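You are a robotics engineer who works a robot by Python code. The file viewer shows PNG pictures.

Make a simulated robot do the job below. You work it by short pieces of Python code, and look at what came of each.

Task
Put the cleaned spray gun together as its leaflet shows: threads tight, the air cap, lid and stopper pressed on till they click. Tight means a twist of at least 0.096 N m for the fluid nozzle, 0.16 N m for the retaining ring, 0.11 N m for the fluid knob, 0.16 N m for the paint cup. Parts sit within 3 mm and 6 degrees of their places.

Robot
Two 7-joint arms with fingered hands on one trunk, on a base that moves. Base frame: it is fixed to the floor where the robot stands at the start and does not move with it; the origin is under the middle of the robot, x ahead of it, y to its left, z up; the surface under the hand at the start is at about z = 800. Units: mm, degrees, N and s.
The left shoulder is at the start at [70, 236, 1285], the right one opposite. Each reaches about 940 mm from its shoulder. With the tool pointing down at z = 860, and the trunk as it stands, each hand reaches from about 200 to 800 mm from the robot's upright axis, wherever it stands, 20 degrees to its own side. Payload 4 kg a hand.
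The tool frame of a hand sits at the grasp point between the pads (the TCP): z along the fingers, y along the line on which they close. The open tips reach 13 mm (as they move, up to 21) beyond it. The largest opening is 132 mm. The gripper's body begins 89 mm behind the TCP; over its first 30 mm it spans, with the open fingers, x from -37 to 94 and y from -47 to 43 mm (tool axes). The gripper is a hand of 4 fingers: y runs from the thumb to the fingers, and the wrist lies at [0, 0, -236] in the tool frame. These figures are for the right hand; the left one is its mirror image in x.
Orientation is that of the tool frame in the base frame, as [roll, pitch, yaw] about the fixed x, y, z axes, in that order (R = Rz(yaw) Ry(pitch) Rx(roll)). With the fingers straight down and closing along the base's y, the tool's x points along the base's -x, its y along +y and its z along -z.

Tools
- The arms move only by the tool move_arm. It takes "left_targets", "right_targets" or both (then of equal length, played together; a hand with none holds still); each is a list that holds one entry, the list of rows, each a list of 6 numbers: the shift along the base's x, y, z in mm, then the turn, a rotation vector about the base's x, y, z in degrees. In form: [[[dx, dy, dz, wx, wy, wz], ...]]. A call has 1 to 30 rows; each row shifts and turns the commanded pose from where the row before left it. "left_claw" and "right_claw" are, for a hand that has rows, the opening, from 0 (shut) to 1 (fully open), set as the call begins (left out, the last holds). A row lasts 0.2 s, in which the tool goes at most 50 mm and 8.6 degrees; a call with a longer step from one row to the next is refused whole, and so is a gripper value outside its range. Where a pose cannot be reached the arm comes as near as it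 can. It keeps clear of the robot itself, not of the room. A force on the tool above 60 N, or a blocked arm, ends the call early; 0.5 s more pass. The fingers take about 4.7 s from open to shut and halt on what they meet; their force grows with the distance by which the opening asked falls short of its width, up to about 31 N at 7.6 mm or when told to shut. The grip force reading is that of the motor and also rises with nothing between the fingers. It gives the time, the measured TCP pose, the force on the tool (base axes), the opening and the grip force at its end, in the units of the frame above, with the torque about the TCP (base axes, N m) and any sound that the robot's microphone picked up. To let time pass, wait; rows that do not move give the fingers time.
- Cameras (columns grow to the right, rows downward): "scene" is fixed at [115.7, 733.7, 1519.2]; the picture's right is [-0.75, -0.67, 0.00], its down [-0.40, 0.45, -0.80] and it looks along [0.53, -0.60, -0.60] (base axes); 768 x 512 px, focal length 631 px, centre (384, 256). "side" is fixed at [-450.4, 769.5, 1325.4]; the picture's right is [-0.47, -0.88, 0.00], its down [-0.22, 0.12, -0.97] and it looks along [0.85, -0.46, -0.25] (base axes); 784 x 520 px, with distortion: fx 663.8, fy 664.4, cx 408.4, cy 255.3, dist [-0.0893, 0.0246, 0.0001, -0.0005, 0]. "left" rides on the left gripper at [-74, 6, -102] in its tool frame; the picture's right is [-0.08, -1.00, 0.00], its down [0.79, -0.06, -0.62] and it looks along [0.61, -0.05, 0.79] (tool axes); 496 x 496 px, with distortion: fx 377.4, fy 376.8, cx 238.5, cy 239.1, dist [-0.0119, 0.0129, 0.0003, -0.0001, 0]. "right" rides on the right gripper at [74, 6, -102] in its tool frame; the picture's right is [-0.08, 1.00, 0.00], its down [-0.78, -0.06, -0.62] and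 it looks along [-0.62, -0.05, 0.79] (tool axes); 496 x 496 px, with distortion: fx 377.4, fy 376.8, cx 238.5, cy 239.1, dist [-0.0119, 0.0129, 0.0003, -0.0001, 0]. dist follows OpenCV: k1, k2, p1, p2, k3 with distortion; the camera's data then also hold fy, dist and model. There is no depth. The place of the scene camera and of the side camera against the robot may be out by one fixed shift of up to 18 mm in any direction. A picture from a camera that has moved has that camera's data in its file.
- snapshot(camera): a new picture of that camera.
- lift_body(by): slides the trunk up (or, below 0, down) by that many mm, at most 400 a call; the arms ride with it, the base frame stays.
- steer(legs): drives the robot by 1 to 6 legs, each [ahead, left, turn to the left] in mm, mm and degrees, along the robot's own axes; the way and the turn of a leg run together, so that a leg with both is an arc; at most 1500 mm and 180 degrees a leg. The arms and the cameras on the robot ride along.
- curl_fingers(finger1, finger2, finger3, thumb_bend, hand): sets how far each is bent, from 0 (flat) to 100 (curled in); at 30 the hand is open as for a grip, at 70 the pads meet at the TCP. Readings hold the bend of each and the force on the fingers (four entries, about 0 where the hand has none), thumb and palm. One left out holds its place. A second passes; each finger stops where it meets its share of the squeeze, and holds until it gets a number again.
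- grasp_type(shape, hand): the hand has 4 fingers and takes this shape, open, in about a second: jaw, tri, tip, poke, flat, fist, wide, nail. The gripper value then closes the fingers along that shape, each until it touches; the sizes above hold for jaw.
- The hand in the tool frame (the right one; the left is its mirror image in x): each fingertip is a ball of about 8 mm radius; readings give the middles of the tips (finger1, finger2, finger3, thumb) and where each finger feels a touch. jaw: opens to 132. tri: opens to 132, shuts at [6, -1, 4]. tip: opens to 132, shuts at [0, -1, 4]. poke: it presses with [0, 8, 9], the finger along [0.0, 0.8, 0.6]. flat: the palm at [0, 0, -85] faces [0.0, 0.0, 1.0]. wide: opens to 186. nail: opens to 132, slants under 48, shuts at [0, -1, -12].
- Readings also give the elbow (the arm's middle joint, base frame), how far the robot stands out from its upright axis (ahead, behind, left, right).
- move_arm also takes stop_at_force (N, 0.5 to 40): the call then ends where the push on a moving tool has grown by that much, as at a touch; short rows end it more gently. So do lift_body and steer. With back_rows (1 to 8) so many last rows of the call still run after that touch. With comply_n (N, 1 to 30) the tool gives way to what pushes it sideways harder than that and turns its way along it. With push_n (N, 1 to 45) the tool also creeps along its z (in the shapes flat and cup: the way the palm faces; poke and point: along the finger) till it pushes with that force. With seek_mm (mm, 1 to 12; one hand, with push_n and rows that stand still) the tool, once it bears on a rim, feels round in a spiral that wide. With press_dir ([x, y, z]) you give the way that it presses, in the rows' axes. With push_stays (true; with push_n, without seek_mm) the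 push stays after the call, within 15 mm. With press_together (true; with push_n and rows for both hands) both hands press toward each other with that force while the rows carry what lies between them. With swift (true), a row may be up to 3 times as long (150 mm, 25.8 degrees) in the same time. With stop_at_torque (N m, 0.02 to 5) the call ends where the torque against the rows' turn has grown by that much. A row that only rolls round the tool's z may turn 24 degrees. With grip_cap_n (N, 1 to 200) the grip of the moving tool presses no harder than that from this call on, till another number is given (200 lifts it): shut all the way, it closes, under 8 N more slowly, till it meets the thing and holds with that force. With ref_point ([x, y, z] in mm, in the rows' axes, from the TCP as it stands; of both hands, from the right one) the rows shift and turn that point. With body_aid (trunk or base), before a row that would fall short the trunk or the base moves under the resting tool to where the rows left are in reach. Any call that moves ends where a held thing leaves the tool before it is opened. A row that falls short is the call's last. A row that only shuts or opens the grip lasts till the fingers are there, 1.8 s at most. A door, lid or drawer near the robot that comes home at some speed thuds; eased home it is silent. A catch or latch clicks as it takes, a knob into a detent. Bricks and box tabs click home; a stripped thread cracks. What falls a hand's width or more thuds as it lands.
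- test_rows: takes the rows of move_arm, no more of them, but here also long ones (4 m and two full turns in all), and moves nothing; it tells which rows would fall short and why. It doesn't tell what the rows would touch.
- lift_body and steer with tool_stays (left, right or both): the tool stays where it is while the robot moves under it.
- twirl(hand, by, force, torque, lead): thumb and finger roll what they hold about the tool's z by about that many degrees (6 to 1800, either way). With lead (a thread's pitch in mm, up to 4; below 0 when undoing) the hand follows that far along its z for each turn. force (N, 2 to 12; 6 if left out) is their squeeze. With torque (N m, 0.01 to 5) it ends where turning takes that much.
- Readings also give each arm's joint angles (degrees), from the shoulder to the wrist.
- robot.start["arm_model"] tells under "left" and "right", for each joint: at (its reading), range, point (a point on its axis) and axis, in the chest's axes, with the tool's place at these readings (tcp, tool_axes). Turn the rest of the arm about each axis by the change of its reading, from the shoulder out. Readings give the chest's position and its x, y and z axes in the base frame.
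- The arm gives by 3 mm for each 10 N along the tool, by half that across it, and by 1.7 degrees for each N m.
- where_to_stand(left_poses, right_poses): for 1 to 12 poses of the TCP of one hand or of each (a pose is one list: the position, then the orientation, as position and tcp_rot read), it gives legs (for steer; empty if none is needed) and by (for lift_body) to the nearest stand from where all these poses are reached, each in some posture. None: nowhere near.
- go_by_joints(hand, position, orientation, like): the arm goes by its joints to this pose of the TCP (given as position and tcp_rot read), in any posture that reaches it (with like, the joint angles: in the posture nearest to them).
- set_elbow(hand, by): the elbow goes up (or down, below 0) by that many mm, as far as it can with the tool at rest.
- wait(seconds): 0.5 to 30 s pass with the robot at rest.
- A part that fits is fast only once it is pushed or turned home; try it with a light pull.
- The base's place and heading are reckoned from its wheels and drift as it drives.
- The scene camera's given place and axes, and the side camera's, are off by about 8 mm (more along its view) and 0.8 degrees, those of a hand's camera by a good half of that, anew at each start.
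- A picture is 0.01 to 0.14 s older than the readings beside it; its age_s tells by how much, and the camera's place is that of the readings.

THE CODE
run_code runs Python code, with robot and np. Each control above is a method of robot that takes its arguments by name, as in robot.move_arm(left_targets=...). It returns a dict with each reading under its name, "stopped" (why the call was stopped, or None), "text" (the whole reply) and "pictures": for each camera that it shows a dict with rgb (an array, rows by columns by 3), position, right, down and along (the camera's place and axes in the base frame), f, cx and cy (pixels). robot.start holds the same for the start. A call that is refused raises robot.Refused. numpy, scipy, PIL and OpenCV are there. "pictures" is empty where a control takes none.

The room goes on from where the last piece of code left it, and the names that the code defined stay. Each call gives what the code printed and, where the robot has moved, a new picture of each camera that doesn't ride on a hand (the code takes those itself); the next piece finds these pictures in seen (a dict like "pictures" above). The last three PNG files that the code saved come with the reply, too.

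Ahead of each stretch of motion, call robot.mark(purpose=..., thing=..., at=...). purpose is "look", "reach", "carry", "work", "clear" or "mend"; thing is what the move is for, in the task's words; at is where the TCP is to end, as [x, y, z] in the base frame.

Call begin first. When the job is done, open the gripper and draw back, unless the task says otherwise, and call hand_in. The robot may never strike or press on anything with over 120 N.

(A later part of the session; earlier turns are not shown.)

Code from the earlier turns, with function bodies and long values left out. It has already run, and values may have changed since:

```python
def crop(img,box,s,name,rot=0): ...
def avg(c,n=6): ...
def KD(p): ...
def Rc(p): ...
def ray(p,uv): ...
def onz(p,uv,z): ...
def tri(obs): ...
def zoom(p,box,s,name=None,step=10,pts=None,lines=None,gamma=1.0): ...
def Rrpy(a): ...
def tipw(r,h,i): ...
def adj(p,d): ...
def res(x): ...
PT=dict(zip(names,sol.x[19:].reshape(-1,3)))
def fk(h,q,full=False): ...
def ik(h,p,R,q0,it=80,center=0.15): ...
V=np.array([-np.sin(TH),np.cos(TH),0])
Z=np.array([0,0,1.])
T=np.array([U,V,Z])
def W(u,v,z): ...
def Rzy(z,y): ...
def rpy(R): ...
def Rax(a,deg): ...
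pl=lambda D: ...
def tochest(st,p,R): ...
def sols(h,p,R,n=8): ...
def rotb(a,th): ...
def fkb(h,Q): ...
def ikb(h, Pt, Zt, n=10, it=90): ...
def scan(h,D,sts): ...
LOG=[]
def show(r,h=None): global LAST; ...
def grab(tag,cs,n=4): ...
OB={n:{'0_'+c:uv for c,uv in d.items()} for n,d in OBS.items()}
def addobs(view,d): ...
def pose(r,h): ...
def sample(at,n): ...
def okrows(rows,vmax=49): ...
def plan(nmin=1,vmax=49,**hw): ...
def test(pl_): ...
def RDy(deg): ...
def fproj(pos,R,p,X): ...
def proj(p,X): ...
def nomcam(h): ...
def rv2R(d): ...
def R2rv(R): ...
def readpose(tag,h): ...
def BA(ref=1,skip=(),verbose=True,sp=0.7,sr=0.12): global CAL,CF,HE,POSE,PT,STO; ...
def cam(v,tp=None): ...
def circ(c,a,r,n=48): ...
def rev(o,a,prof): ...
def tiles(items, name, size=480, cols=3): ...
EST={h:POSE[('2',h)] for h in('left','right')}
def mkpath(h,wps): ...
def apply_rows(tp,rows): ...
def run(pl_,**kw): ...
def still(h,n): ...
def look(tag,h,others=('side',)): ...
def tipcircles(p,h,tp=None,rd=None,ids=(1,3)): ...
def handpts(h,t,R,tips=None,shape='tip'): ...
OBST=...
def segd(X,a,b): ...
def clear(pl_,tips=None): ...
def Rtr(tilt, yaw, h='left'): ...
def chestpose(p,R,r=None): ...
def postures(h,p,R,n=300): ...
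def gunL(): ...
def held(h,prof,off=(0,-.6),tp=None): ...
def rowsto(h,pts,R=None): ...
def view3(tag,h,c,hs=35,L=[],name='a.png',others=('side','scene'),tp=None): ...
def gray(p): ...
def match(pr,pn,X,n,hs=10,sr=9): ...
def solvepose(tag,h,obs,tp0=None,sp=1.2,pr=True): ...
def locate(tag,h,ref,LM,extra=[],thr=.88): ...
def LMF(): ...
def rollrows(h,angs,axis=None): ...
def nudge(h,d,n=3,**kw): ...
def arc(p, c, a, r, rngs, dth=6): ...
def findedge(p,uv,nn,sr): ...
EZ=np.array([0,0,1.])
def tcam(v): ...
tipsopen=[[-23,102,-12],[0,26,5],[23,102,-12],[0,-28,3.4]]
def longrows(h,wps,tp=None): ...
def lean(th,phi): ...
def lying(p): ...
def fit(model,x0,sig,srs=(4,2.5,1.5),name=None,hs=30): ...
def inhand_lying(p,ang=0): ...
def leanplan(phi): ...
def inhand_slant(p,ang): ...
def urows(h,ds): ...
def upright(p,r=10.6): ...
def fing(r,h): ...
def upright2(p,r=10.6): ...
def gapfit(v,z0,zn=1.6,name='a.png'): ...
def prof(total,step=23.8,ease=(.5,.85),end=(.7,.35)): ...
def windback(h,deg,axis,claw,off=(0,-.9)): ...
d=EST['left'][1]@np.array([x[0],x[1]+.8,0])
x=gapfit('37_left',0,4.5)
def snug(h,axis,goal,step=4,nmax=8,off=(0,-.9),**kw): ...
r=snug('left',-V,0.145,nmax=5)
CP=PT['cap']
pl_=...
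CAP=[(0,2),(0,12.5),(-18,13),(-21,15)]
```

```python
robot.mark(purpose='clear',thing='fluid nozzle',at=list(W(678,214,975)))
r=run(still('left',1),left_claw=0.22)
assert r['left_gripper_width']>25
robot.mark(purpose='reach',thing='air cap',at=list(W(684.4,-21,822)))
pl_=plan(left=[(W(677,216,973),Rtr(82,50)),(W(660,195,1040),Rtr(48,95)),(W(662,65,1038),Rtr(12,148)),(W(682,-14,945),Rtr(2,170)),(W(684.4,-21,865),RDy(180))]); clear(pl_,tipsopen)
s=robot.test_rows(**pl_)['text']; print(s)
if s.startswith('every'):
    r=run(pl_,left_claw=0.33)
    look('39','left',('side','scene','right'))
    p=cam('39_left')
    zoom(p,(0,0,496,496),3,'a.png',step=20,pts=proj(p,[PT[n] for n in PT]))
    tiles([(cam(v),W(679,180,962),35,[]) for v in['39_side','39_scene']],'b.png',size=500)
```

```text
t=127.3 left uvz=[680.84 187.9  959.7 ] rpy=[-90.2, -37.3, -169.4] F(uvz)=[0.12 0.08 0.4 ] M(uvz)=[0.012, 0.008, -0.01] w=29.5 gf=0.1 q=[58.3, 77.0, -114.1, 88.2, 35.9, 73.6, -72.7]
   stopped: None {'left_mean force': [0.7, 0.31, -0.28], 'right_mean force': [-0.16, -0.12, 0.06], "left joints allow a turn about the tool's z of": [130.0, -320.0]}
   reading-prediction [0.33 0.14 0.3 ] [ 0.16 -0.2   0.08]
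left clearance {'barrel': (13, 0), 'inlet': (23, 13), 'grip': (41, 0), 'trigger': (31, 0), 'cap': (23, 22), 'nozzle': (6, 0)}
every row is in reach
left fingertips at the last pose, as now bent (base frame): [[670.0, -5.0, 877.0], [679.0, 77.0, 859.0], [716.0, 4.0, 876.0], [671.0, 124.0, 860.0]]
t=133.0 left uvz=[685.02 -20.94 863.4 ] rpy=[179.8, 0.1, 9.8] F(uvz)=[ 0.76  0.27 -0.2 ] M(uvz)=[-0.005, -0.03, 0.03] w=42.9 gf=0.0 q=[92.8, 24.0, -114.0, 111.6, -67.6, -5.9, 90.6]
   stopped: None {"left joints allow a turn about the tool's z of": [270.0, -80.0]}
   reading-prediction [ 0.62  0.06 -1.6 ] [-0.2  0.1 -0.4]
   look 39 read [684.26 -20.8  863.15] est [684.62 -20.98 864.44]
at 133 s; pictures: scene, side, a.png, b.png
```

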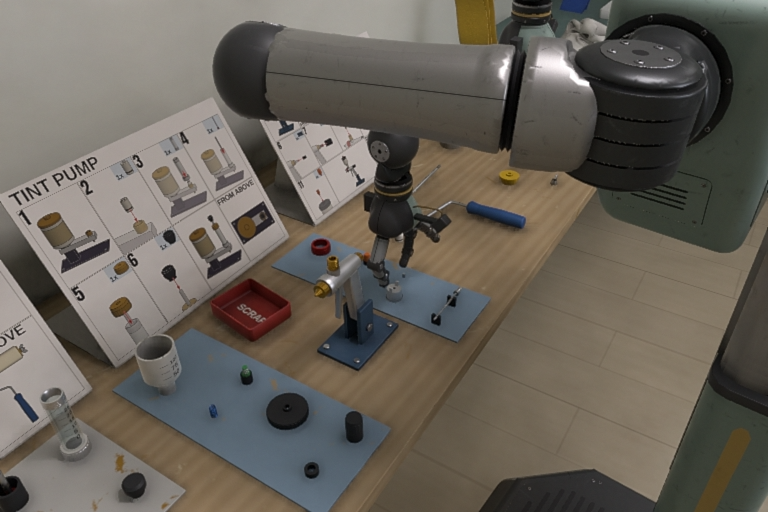

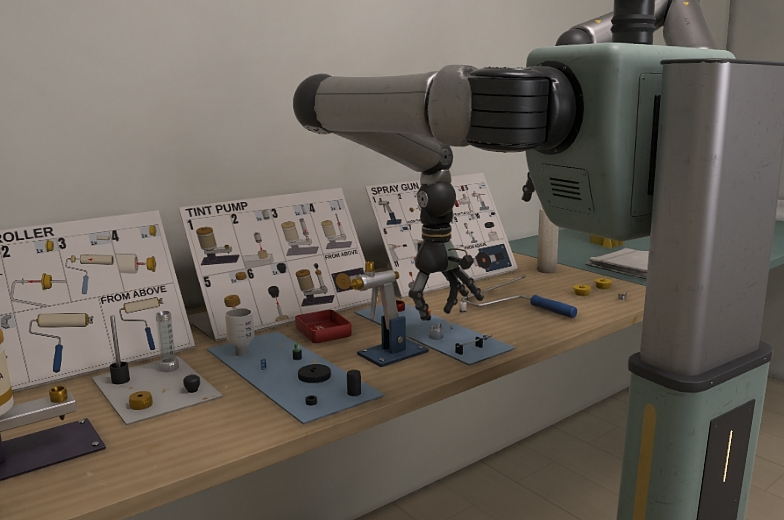

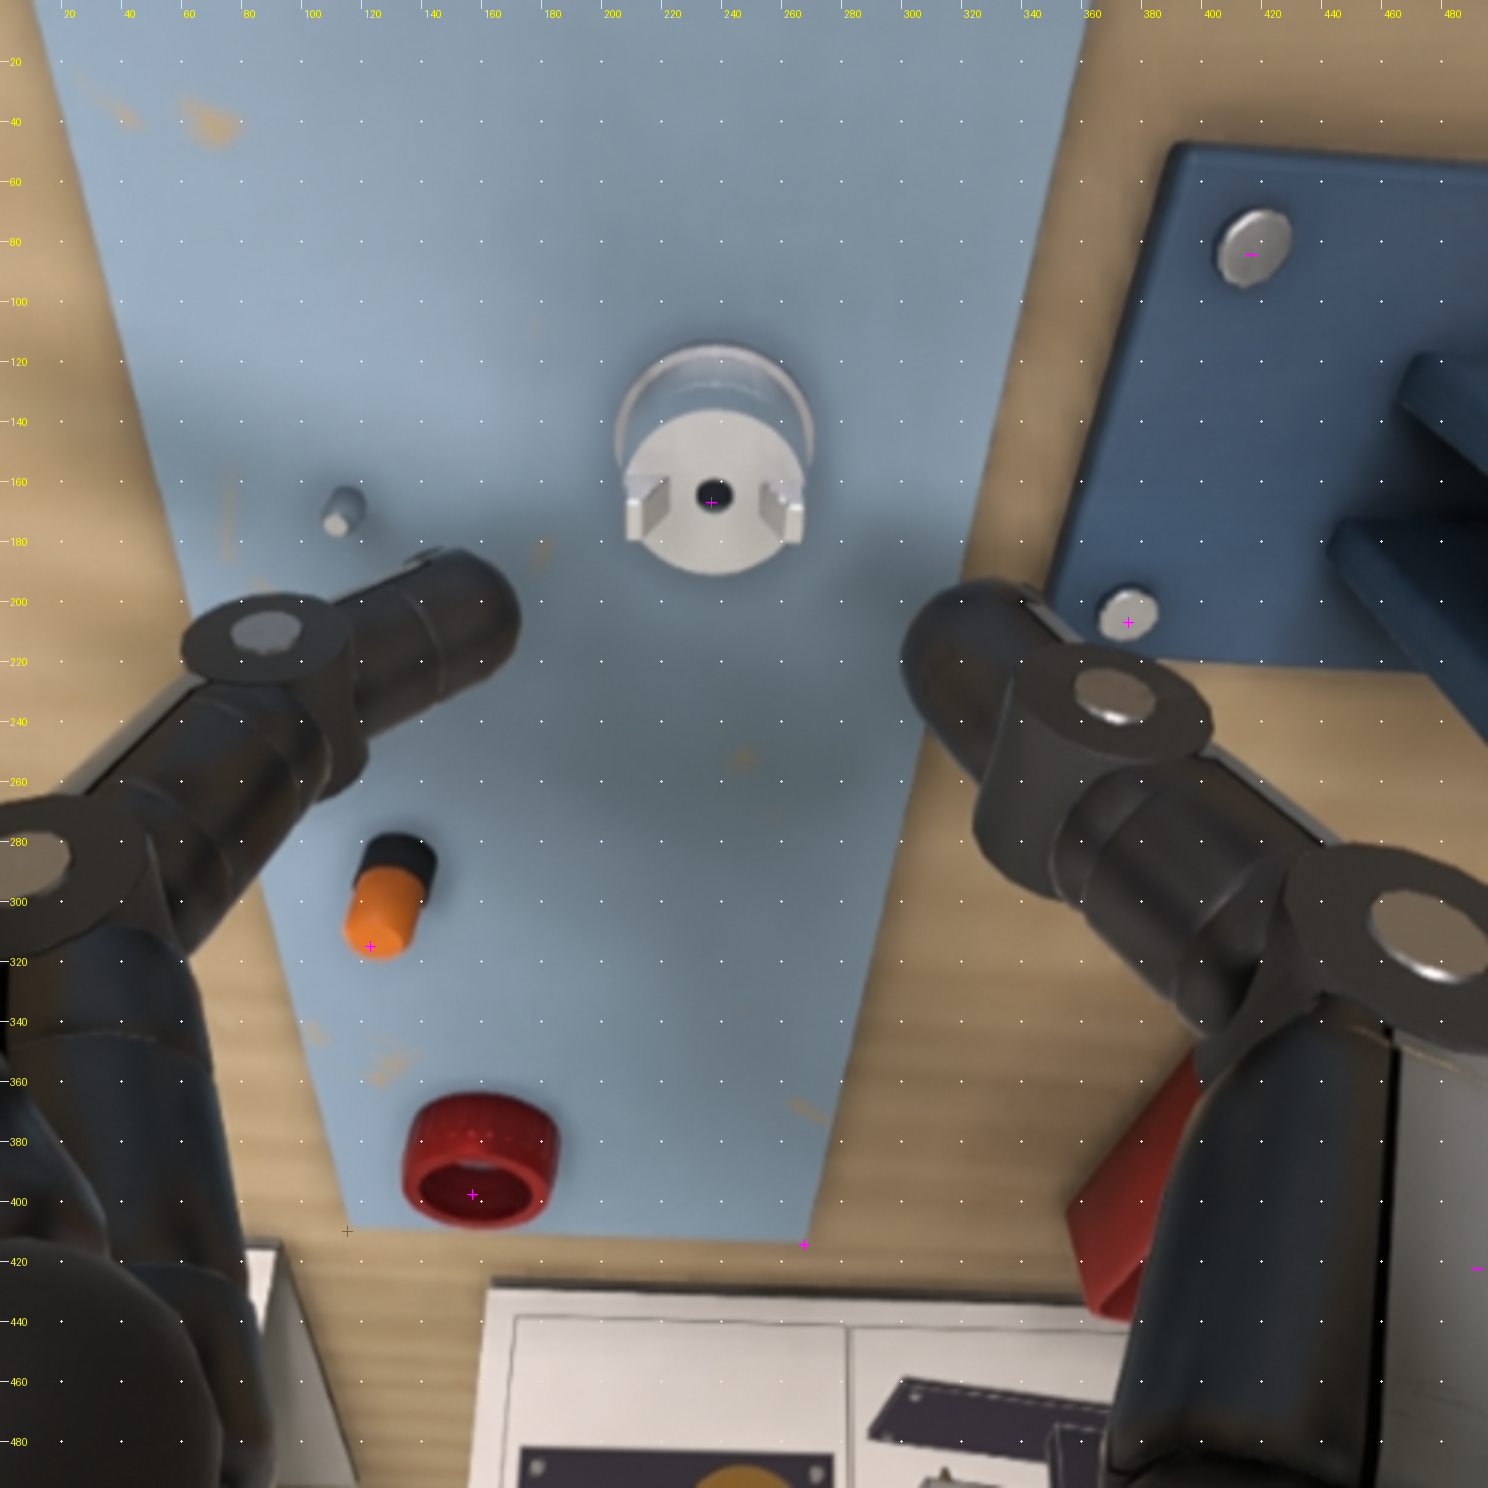

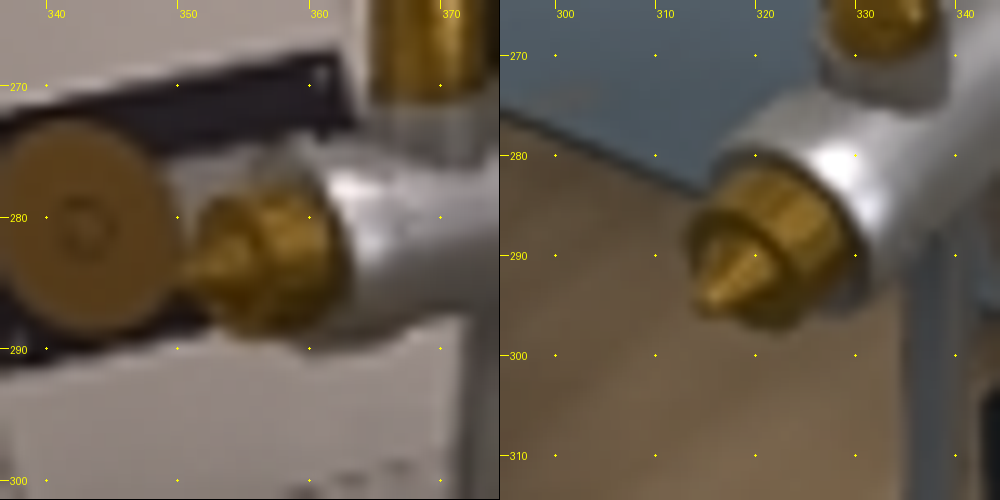

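```python
addobs('39_left',{'cap':(237.7,164.5),'s_nr':(418.2,82.5),'s_fr':(376.2,204.8),'stopper':(124.2,311.8),'ring':(158.2,396.5),'rm_fr':(116.8,408.2),'rm_fl':(267.8,413.8)})
BA(skip=[n for n in OB if n not in('cap','ring','stopper','front','inlet')]); EST['left']=POSE[('39','left')]
p=cam('39_left'); CP=PT['cap']
h1,h2=[T@onz(p,uv,CP[2]+9) for uv in[(210.8,173.2),(264.5,174.5)]]; print(h1,h2,(h1+h2)/2); ha=np.degrees(np.arctan2(-(h2-h1)[0],(h2-h1)[1])); print('horn yaw',ha)
c0=T@CP
x=fit(lambda x:[(p,W(x[0],x[1],x[2]),Z,x[3],[(-65,65),(125,235)]),(p,W(x[0],x[1],x[2]),Z,2.6,[(0,354)]),(p,W(x[0],x[1],804.5),Z,x[4],[(-90,90)])],[*c0,13,15],[2,2,.3,1,1],name='a.png')
CPm=W(*x[:3]); RC=RDy(180+ha)
r=run(plan(nmin=5,left=[(CPm-1.5*Z-RC@np.array([0,-.6,0]),RC)]),left_claw=0.29)
look('40','left',('side','scene'))
def capfit(v,z0,name='b.png',sz=.05):
    p=tcam(v)
    def m(x):
        a=rv2R([x[3],x[4],0])@EZ; o=np.array(x[:3]); return [(p,o,a,RCAP,[(-55,55),(130,230)]),(p,o,a,2.6,[(0,354)]),(p,o+20*a,a,RFL,[(-60,60)])]
    return fit(m,[0,-.6,z0,0,0],[2,2,sz,3,3],srs=(5,3,1.5),name=name)
RCAP,RFL=x[3],x[4]
LMC={n:(PT[n],Z,14) for n in['s_nr','s_fr','rm_fl','rm_fr']}; LMC['ring']=(PT['ring']-4*Z,Z,22)
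tp=locate('40','left','39_left',LMC); print(tp[1].T@(CPm-tp[0]))
x=capfit('40_left',(tp[1].T@(CPm-tp[0]))[2])
```

```text
tip 2_left left 1 [0.48 1.39]
  tip 2_left left 3 [ 0.22 -1.28]
  tip 3_left left 1 [1.37 0.29]
cost 53.37167849202142 217 mat z 803.5322730794537 0.45974507234613093
[[-8.6  -3.03 -7.34  0.05 -0.92  0.89]
 [ 5.62 -4.26 -5.75  0.28 -0.18  0.06]
 [ 1.64 -0.82 -1.14  0.19  0.05 -0.02]
 [-3.25  0.4   1.23 -0.4  -0.49  0.18]]
sd [0.34 0.27 0.46 0.07 0.07 0.08 1.   1.19 1.13 0.13 0.12 0.12]
{0: array([-1.95,  0.38,  0.28]), 1: array([0., 0., 0.])}
('0', 'left') [ 0.01 -0.14 -0.09] [-0. -0.  0.] tcp [ 445.54  275.9  1220.61]
('0', 'right') [-0.03  0.14  0.09] [0.06 0.02 0.  ] tcp [ 550.26  -98.13 1230.78]
('1', 'left') [-0.15 -0.01 -0.61] [ 0.02 -0.07 -0.06] tcp [ 666.85  240.24 1219.91]
('1', 'right') [ 0.02 -0.11 -0.06] [-0.03  0.   -0.01] tcp [ 803.35 -123.65 1230.54]
('11', 'left') [ 0.2  -0.38  0.31] [-0.06  0.02 -0.04] tcp [737.08 230.98 850.48]
('19', 'left') [-0.27  0.59 -0.13] [ 0.02 -0.04 -0.03] tcp [586.22 343.87 834.32]
('19', 'right') [-0.21 -0.02  0.  ] [-0.  0. -0.] tcp [ 587.86 -261.22 1080.27]
('2', 'left') [-0.04 -0.25 -0.11] [0.03 0.01 0.09] tcp [587.4  336.94 893.24]
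('2', 'right') [0.08 0.1  0.05] [ 0.05  0.   -0.02] tcp [ 587.37 -261.17 1081.22]
('3', 'left') [-0.71  0.03 -0.3 ] [ 0. -0.  0.] tcp [587.81 335.53 822.81]
('39', 'left') [ 0.47 -0.29  0.68] [-0.07 -0.    0.01] tcp [684.73 -21.08 863.83]
('6', 'left') [0.62 0.39 0.21] [ 0.03  0.07 -0.03] tcp [678.57 209.1  960.4 ]
{'cap': [684.4, -20.8, 824.5], 'stopper': [779.8, -78.3, 825.3], 'ring': [878.9, -66.3, 819.7], 'front': [678.9, 172.7, 960.5], 'inlet': [679.0, 149.1, 996.8]}
[684.42 -31.41 833.53] [683.5  -10.16 833.53] [683.96 -20.79 833.53]
horn yaw 2.495673866865208
fit [684.69 -20.75 824.38  12.53  14.23] sd [0.16 0.07 0.29 0.08 0.17] rms 0.22 [41, 60, 27]
t=134.3 left uvz=[682.83 -21.25 824.6 ] rpy=[-180.0, -0.2, 12.7] F(uvz)=[-0.12 -0.08  0.5 ] M(uvz)=[-0.023, -0.016, 0.0] w=39.7 gf=0.0 q=[88.1, 22.9, -115.7, 108.1, -65.2, -10.0, 91.2]
   stopped: None {"left joints allow a turn about the tool's z of": [270.0, -80.0]}
   reading-prediction [-1.89  0.09  1.72] [ 0.01 -0.2   0.  ]
   look 40 read [682.46 -21.61 823.8 ] est [684.53 -21.34 823.06]
   located 40 [682.73 -21.39 823.4 ] sd [0.15 0.31 0.43] drot [ 0.13 -0.02 -0.07] {'s_nr': [0.0, 0.0], 'rm_fl': [-0.2, 1.0], 'ring': [0.2, -0.7]}
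[ 2.   -0.56 -0.97]
fit [ 1.54 -0.76 -0.97 -0.13 -0.71] sd [0.06 0.06 0.05 0.79 0.53] rms 0.21 [35, 60, 8]
at 134 s; pictures: scene, side, a.png, b.png
```

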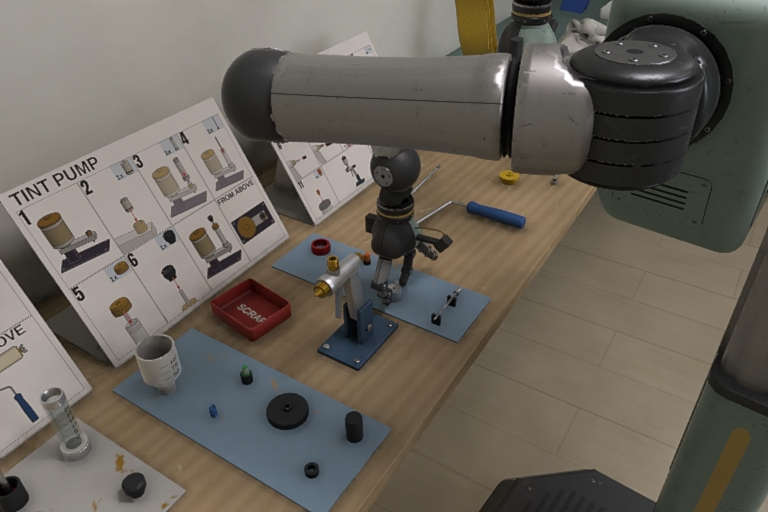

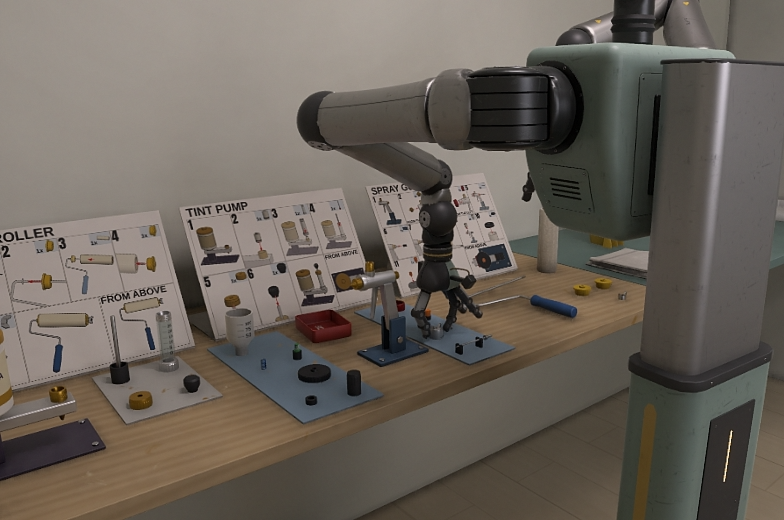

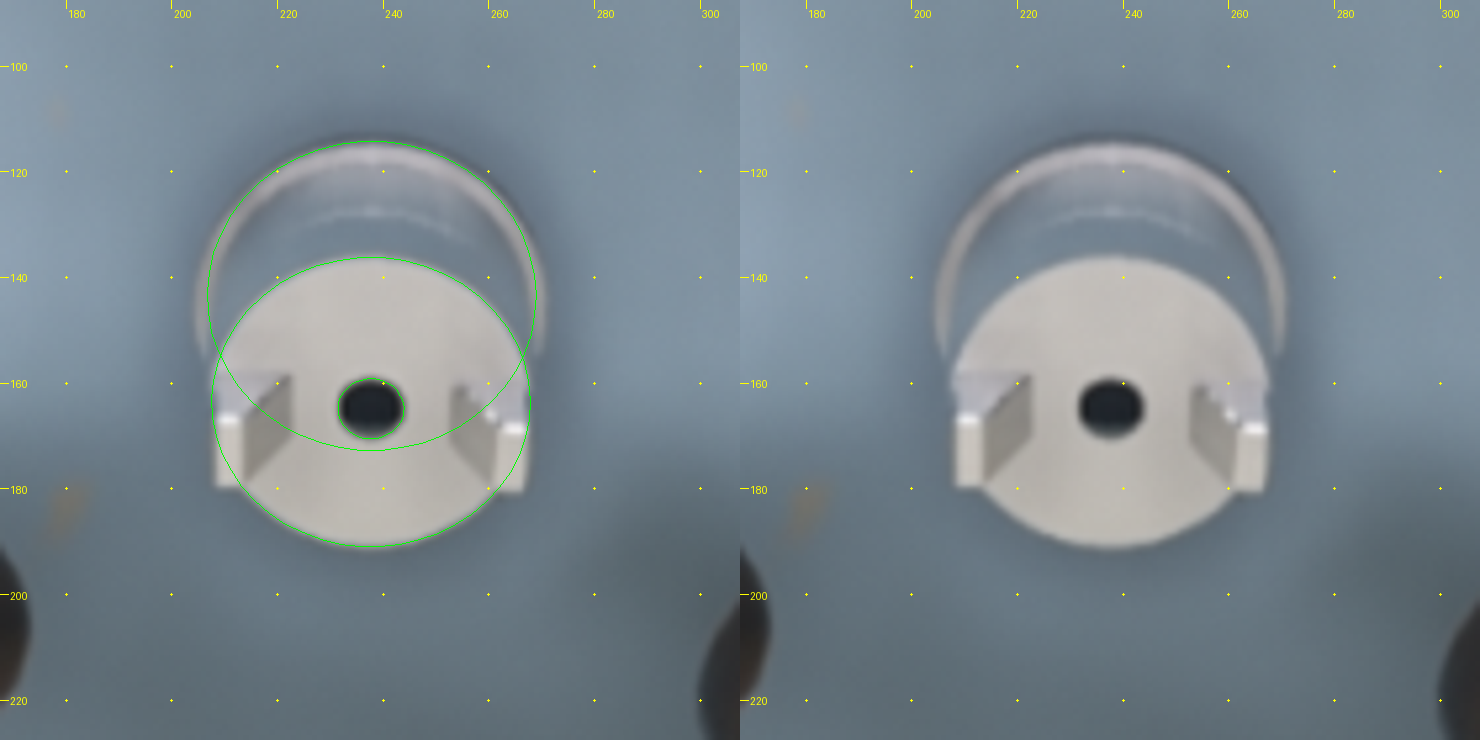

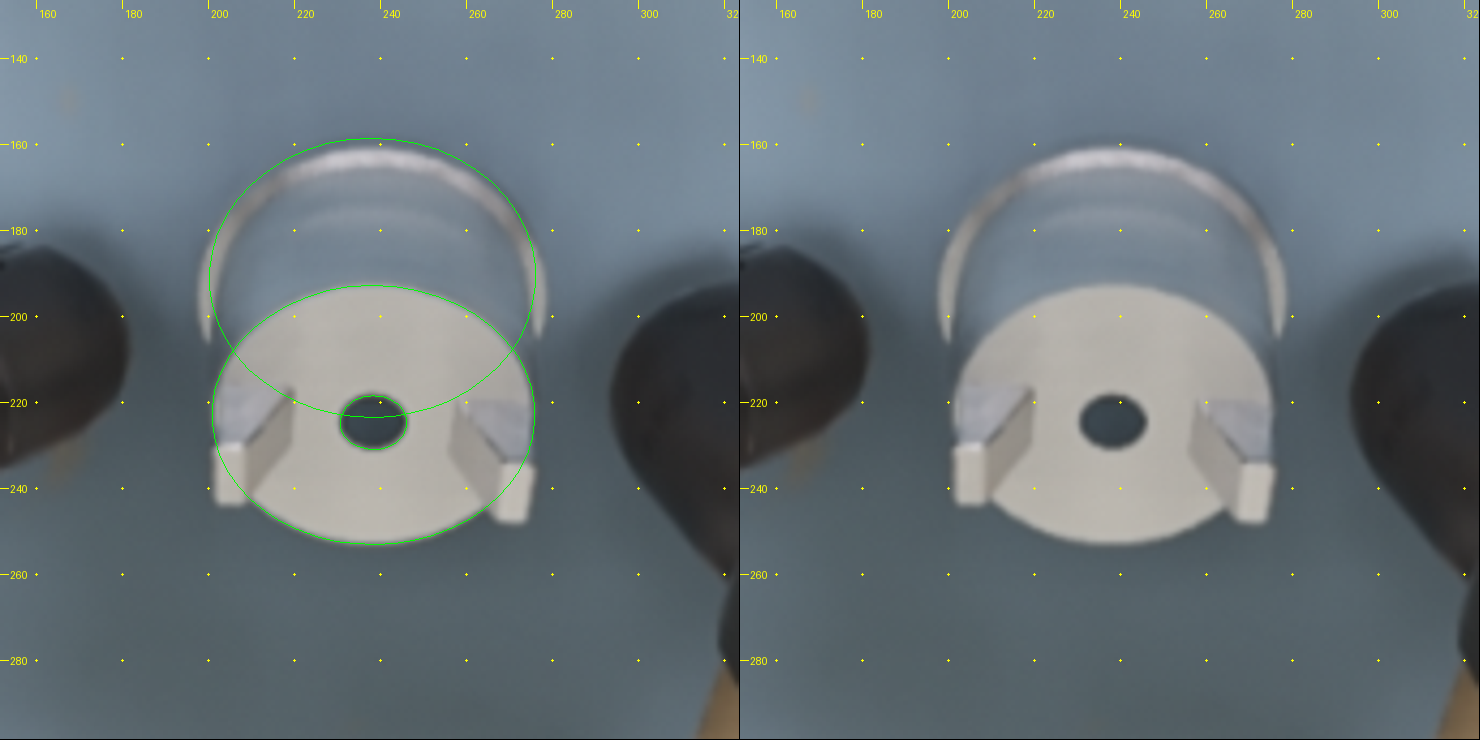

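```python
EST['left']=tp; RFL=15
def capfit(v,z0,name='b.png',sz=.05,x0=0):
    p=tcam(v)
    def m(x):
        a=rv2R([x[3],x[4],0])@EZ; o=np.array(x[:3]); return [(p,o,a,12.5,[(-55,55),(130,230)]),(p,o,a,2.6,[(0,354)]),(p,o+17.3*a,a,RFL,[(-65,65)])]
    return fit(m,[x0,-.6,z0,0,0],[2,2,sz,3,3],srs=(5,3,1.5),name=name)
x=capfit('40_left',-1,x0=1.5)
r=run({'left_targets':[[list(np.r_[1.4*tp[1][:,0],0,0,0])]+[[0]*6]*6]},left_claw=0,grip_cap_n=25); fing(r,'left')
look('41','left',('side',)); x=capfit('41_left',-1,name='a.png')
robot.mark(purpose='carry',thing='air cap',at=list(W(679,193,961)))
if r['left_gripper_width']>15 and r['left_finger_force']>6:
    r=run(urows('left',[(0,0,4),(0,0,10),(0,0,14)])); fing(r,'left')
look('42','left',('side',)); x=capfit('42_left',-1)
OBST.pop('cap',None)
RFC=Rtr(90,180)
pl_=plan(left=[(W(680,-14,950),Rtr(2,182)),(W(662,65,1045),Rtr(12,181)),(W(662,195,1045),Rtr(48,180)),(W(677,232,978),Rtr(82,180)),(W(679,216,961.3),RFC)]); clear(pl_); test(pl_)
```

```text
fit [ 1.57 -0.76 -0.99  0.03  0.3 ] sd [0.07 0.06 0.05 0.72 0.53] rms 0.27 [35, 60, 22]
t=136.2 left uvz=[684.13 -21.39 822.8 ] rpy=[-180.0, -0.3, 12.7] F(uvz)=[-0.24  0.35  0.8 ] M(uvz)=[0.004, 0.02, -0.01] w=23.1 gf=11.3 q=[88.1, 22.9, -115.7, 107.9, -65.1, -10.0, 91.0]
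   stopped: None {'left_mean force': [0.2, 0.3, -0.08], 'left_touch': [None, [1.8, 12.7, 5.2], None, [2.0, -13.1, 2.2]], 'right_mean force': [0.06, 0.1, -0.09], "left joints allow a turn about the tool's z of": [270.0, -80.0]}
   reading-prediction [-0.   -0.05 -0.61] [-0.13 -0.05  0.  ]
   tips [[-23.1, 86.4, -0.7], [-1.4, 18.7, 5.0], [22.5, 89.0, -0.8], [-0.4, -20.1, 2.5]] [17.0, 64.0, 16.0, 63.0] [0.0, 9.3, 0.0, 0.0, 9.3, 0.1]
   look 41 read [684.04 -21.29 823.43] est [684.13 -21.34 823.35]
fit [ 2.53 -0.34 -1.    1.65  0.55] sd [0.06 0.06 0.05 0.68 0.44] rms 0.17 [35, 60, 20]
t=137.3 left uvz=[684.39 -21.03 851.8 ] rpy=[-180.0, -0.3, 12.7] F(uvz)=[ 0.38 -0.17  0.  ] M(uvz)=[-0.043, -0.013, -0.03] w=23.0 gf=11.3 q=[91.4, 23.4, -114.8, 110.7, -66.7, -7.6, 93.2]
   stopped: None {'left_touch': [None, [0.9, 12.7, 5.6], None, [2.0, -12.9, 3.9]], "left joints allow a turn about the tool's z of": [270.0, -80.0]}
   reading-prediction [0.27 0.31 0.45] [-0.07 -0.02  0.  ]
   tips [[-22.7, 79.3, 3.5], [-1.4, 18.7, 5.0], [22.6, 81.8, 3.7], [-0.4, -20.1, 2.5]] [27.0, 64.0, 23.0, 63.0] [0.0, 8.8, 0.0, 0.1, 8.8, 0.1]
   look 42 read [684.41 -21.37 851.75] est [684.15 -21.31 851.39]
fit [ 2.35 -0.4  -0.99  0.61  0.2 ] sd [0.06 0.06 0.05 0.72 0.48] rms 0.2 [35, 60, 17]
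left clearance {'barrel': (31, 17), 'inlet': (29, 8), 'nozzle': (14, 17), 'table': (44, 0)}
rows 18 every row is in reach
left fingertips at the last pose, as now bent (base frame): [[608.0, 324.0, 1039.0], [631.0, 328.0, 979.0], [653.0, 334.0, 1042.0], [630.0, 329.0, 941.0]]
at 137 s; pictures: scene, side, a.png, b.png
```

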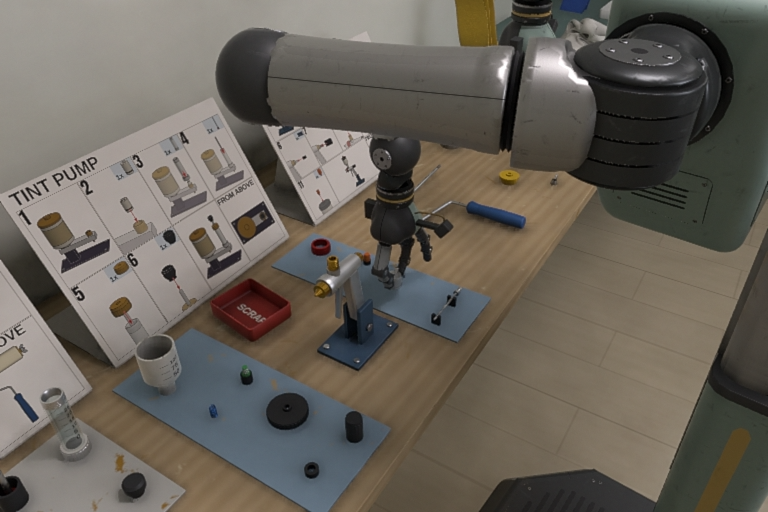

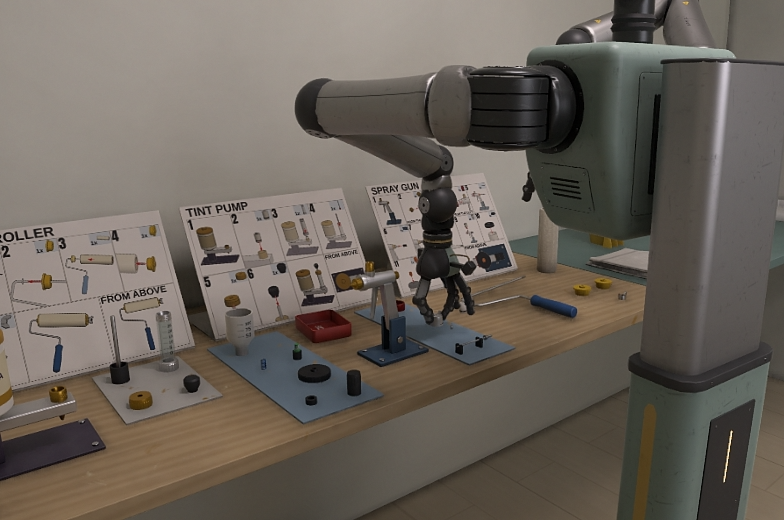

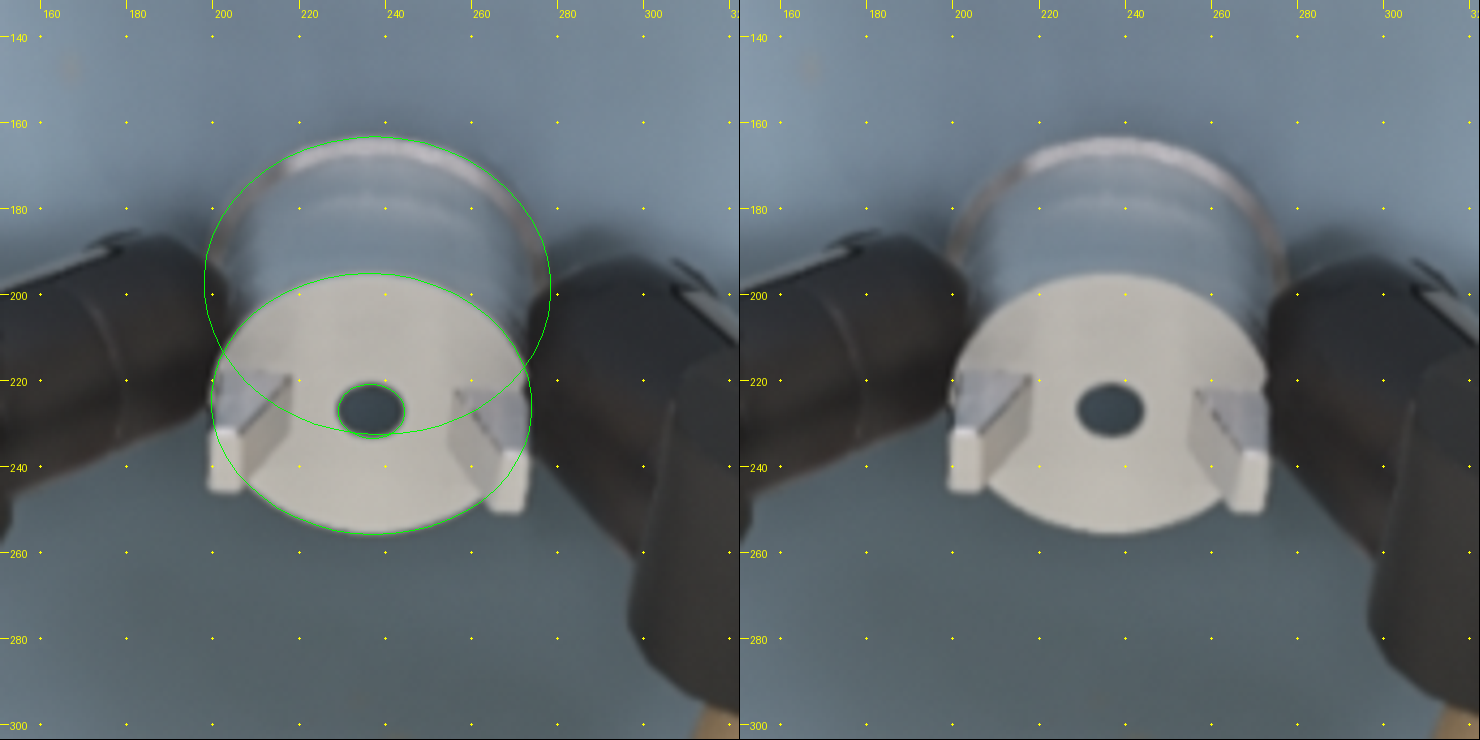

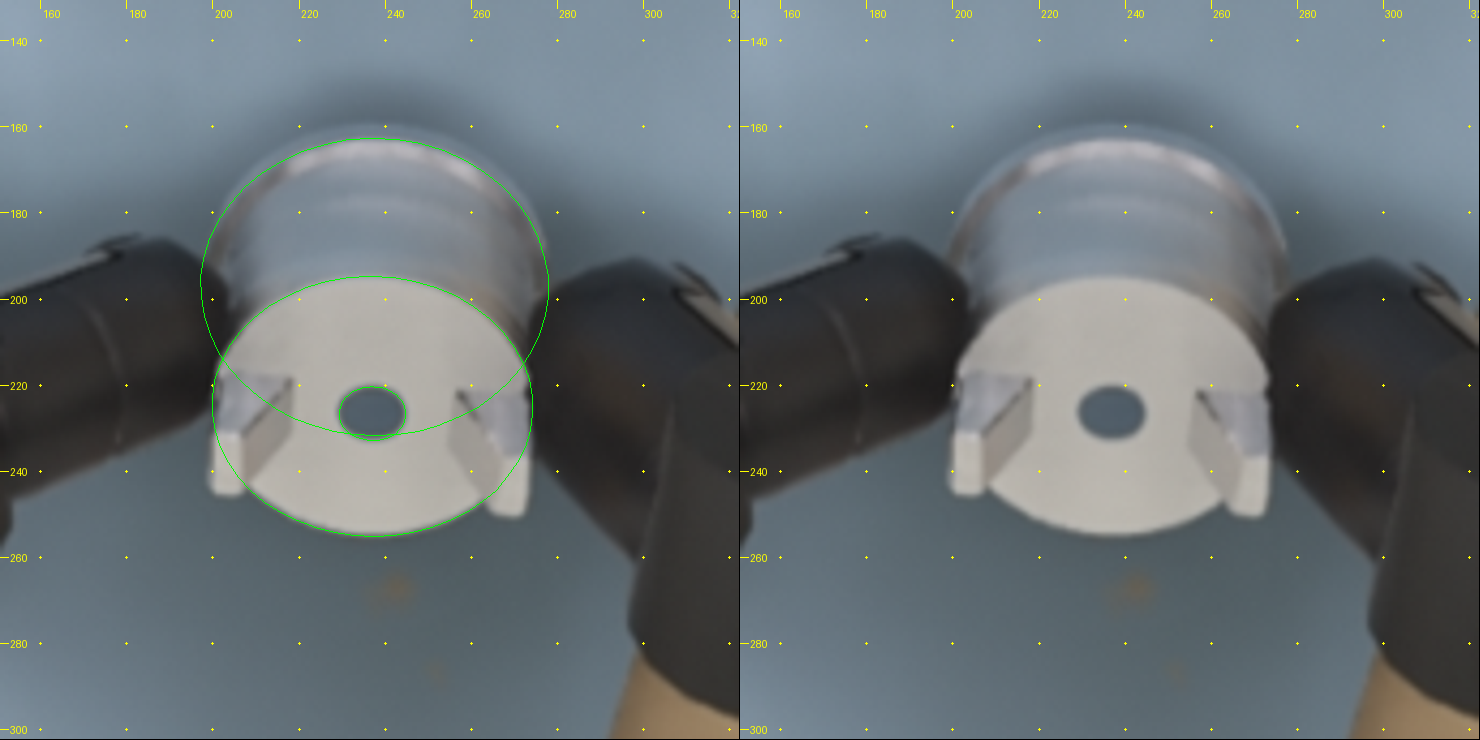

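```python
pl_=plan(nmin=22,left=[(W(680,-14,950),Rtr(2,182)),(W(662,65,1048),Rtr(12,181)),(W(662,200,1045),Rtr(48,180)),(W(675,238,975),Rtr(84,180)),(W(676.6,214,961.5),RFC)]); clear(pl_)
r=run(pl_); fing(r,'left')
look('43','left',('side','scene','right'))
x=capfit('43_left',-1,x0=2.3)
p=cam('43_left')
FR=PT['front']; L=rev(FR,V,[(0,14.45),(0,10.6),(10,10.6),(10,6),(20,1.6),(-12,14.45)])+rev(PT['inlet'],Z,[(0,7),(-17,8)])
zoom(p,(0,0,496,496),3,'a.png',step=20,lines=[proj(p,l) for l in L])
view3('43','left',W(679,195,962),hs=40,L=L+held('left',[(-1,12.5),(20,15)],(2.3,-.4)),name='c.png')
```

```text
left clearance {'barrel': (29, 21), 'inlet': (31, 10), 'nozzle': (13, 21), 'table': (42, 0)}
t=142.9 left uvz=[677.24 212.53 962.  ] rpy=[90.2, 0.3, 10.4] F(uvz)=[ 0.02  0.1  -0.5 ] M(uvz)=[-0.012, -0.008, 0.02] w=23.1 gf=11.0 q=[52.1, 78.2, -107.4, 85.2, 39.0, 77.5, 74.0]
   stopped: None {'left_touch': [None, [1.3, 12.2, 4.1], None, [2.3, -13.8, 4.5]], "left joints allow a turn about the tool's z of": [280.0, -180.0]}
   reading-prediction [ 0.64 -1.47  0.5 ] [0.2 0.3 0.2]
   tips [[-22.4, 77.3, 4.0], [0.0, 17.3, 3.3], [22.8, 77.6, 4.2], [-0.4, -20.1, 2.5]] [27.0, 65.0, 27.0, 63.0] [0.0, 9.1, 0.0, 0.0, 9.3, 0.0]
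   look 43 read [677.51 212.82 961.21] est [676.82 213.49 961.67]
fit [ 3.11 -0.89 -0.99  1.44 -0.17] sd [0.07 0.06 0.05 0.7  0.54] rms 0.3 [33, 60, 21]
at 143 s; pictures: scene, side, b.png, a.png, c.png
```

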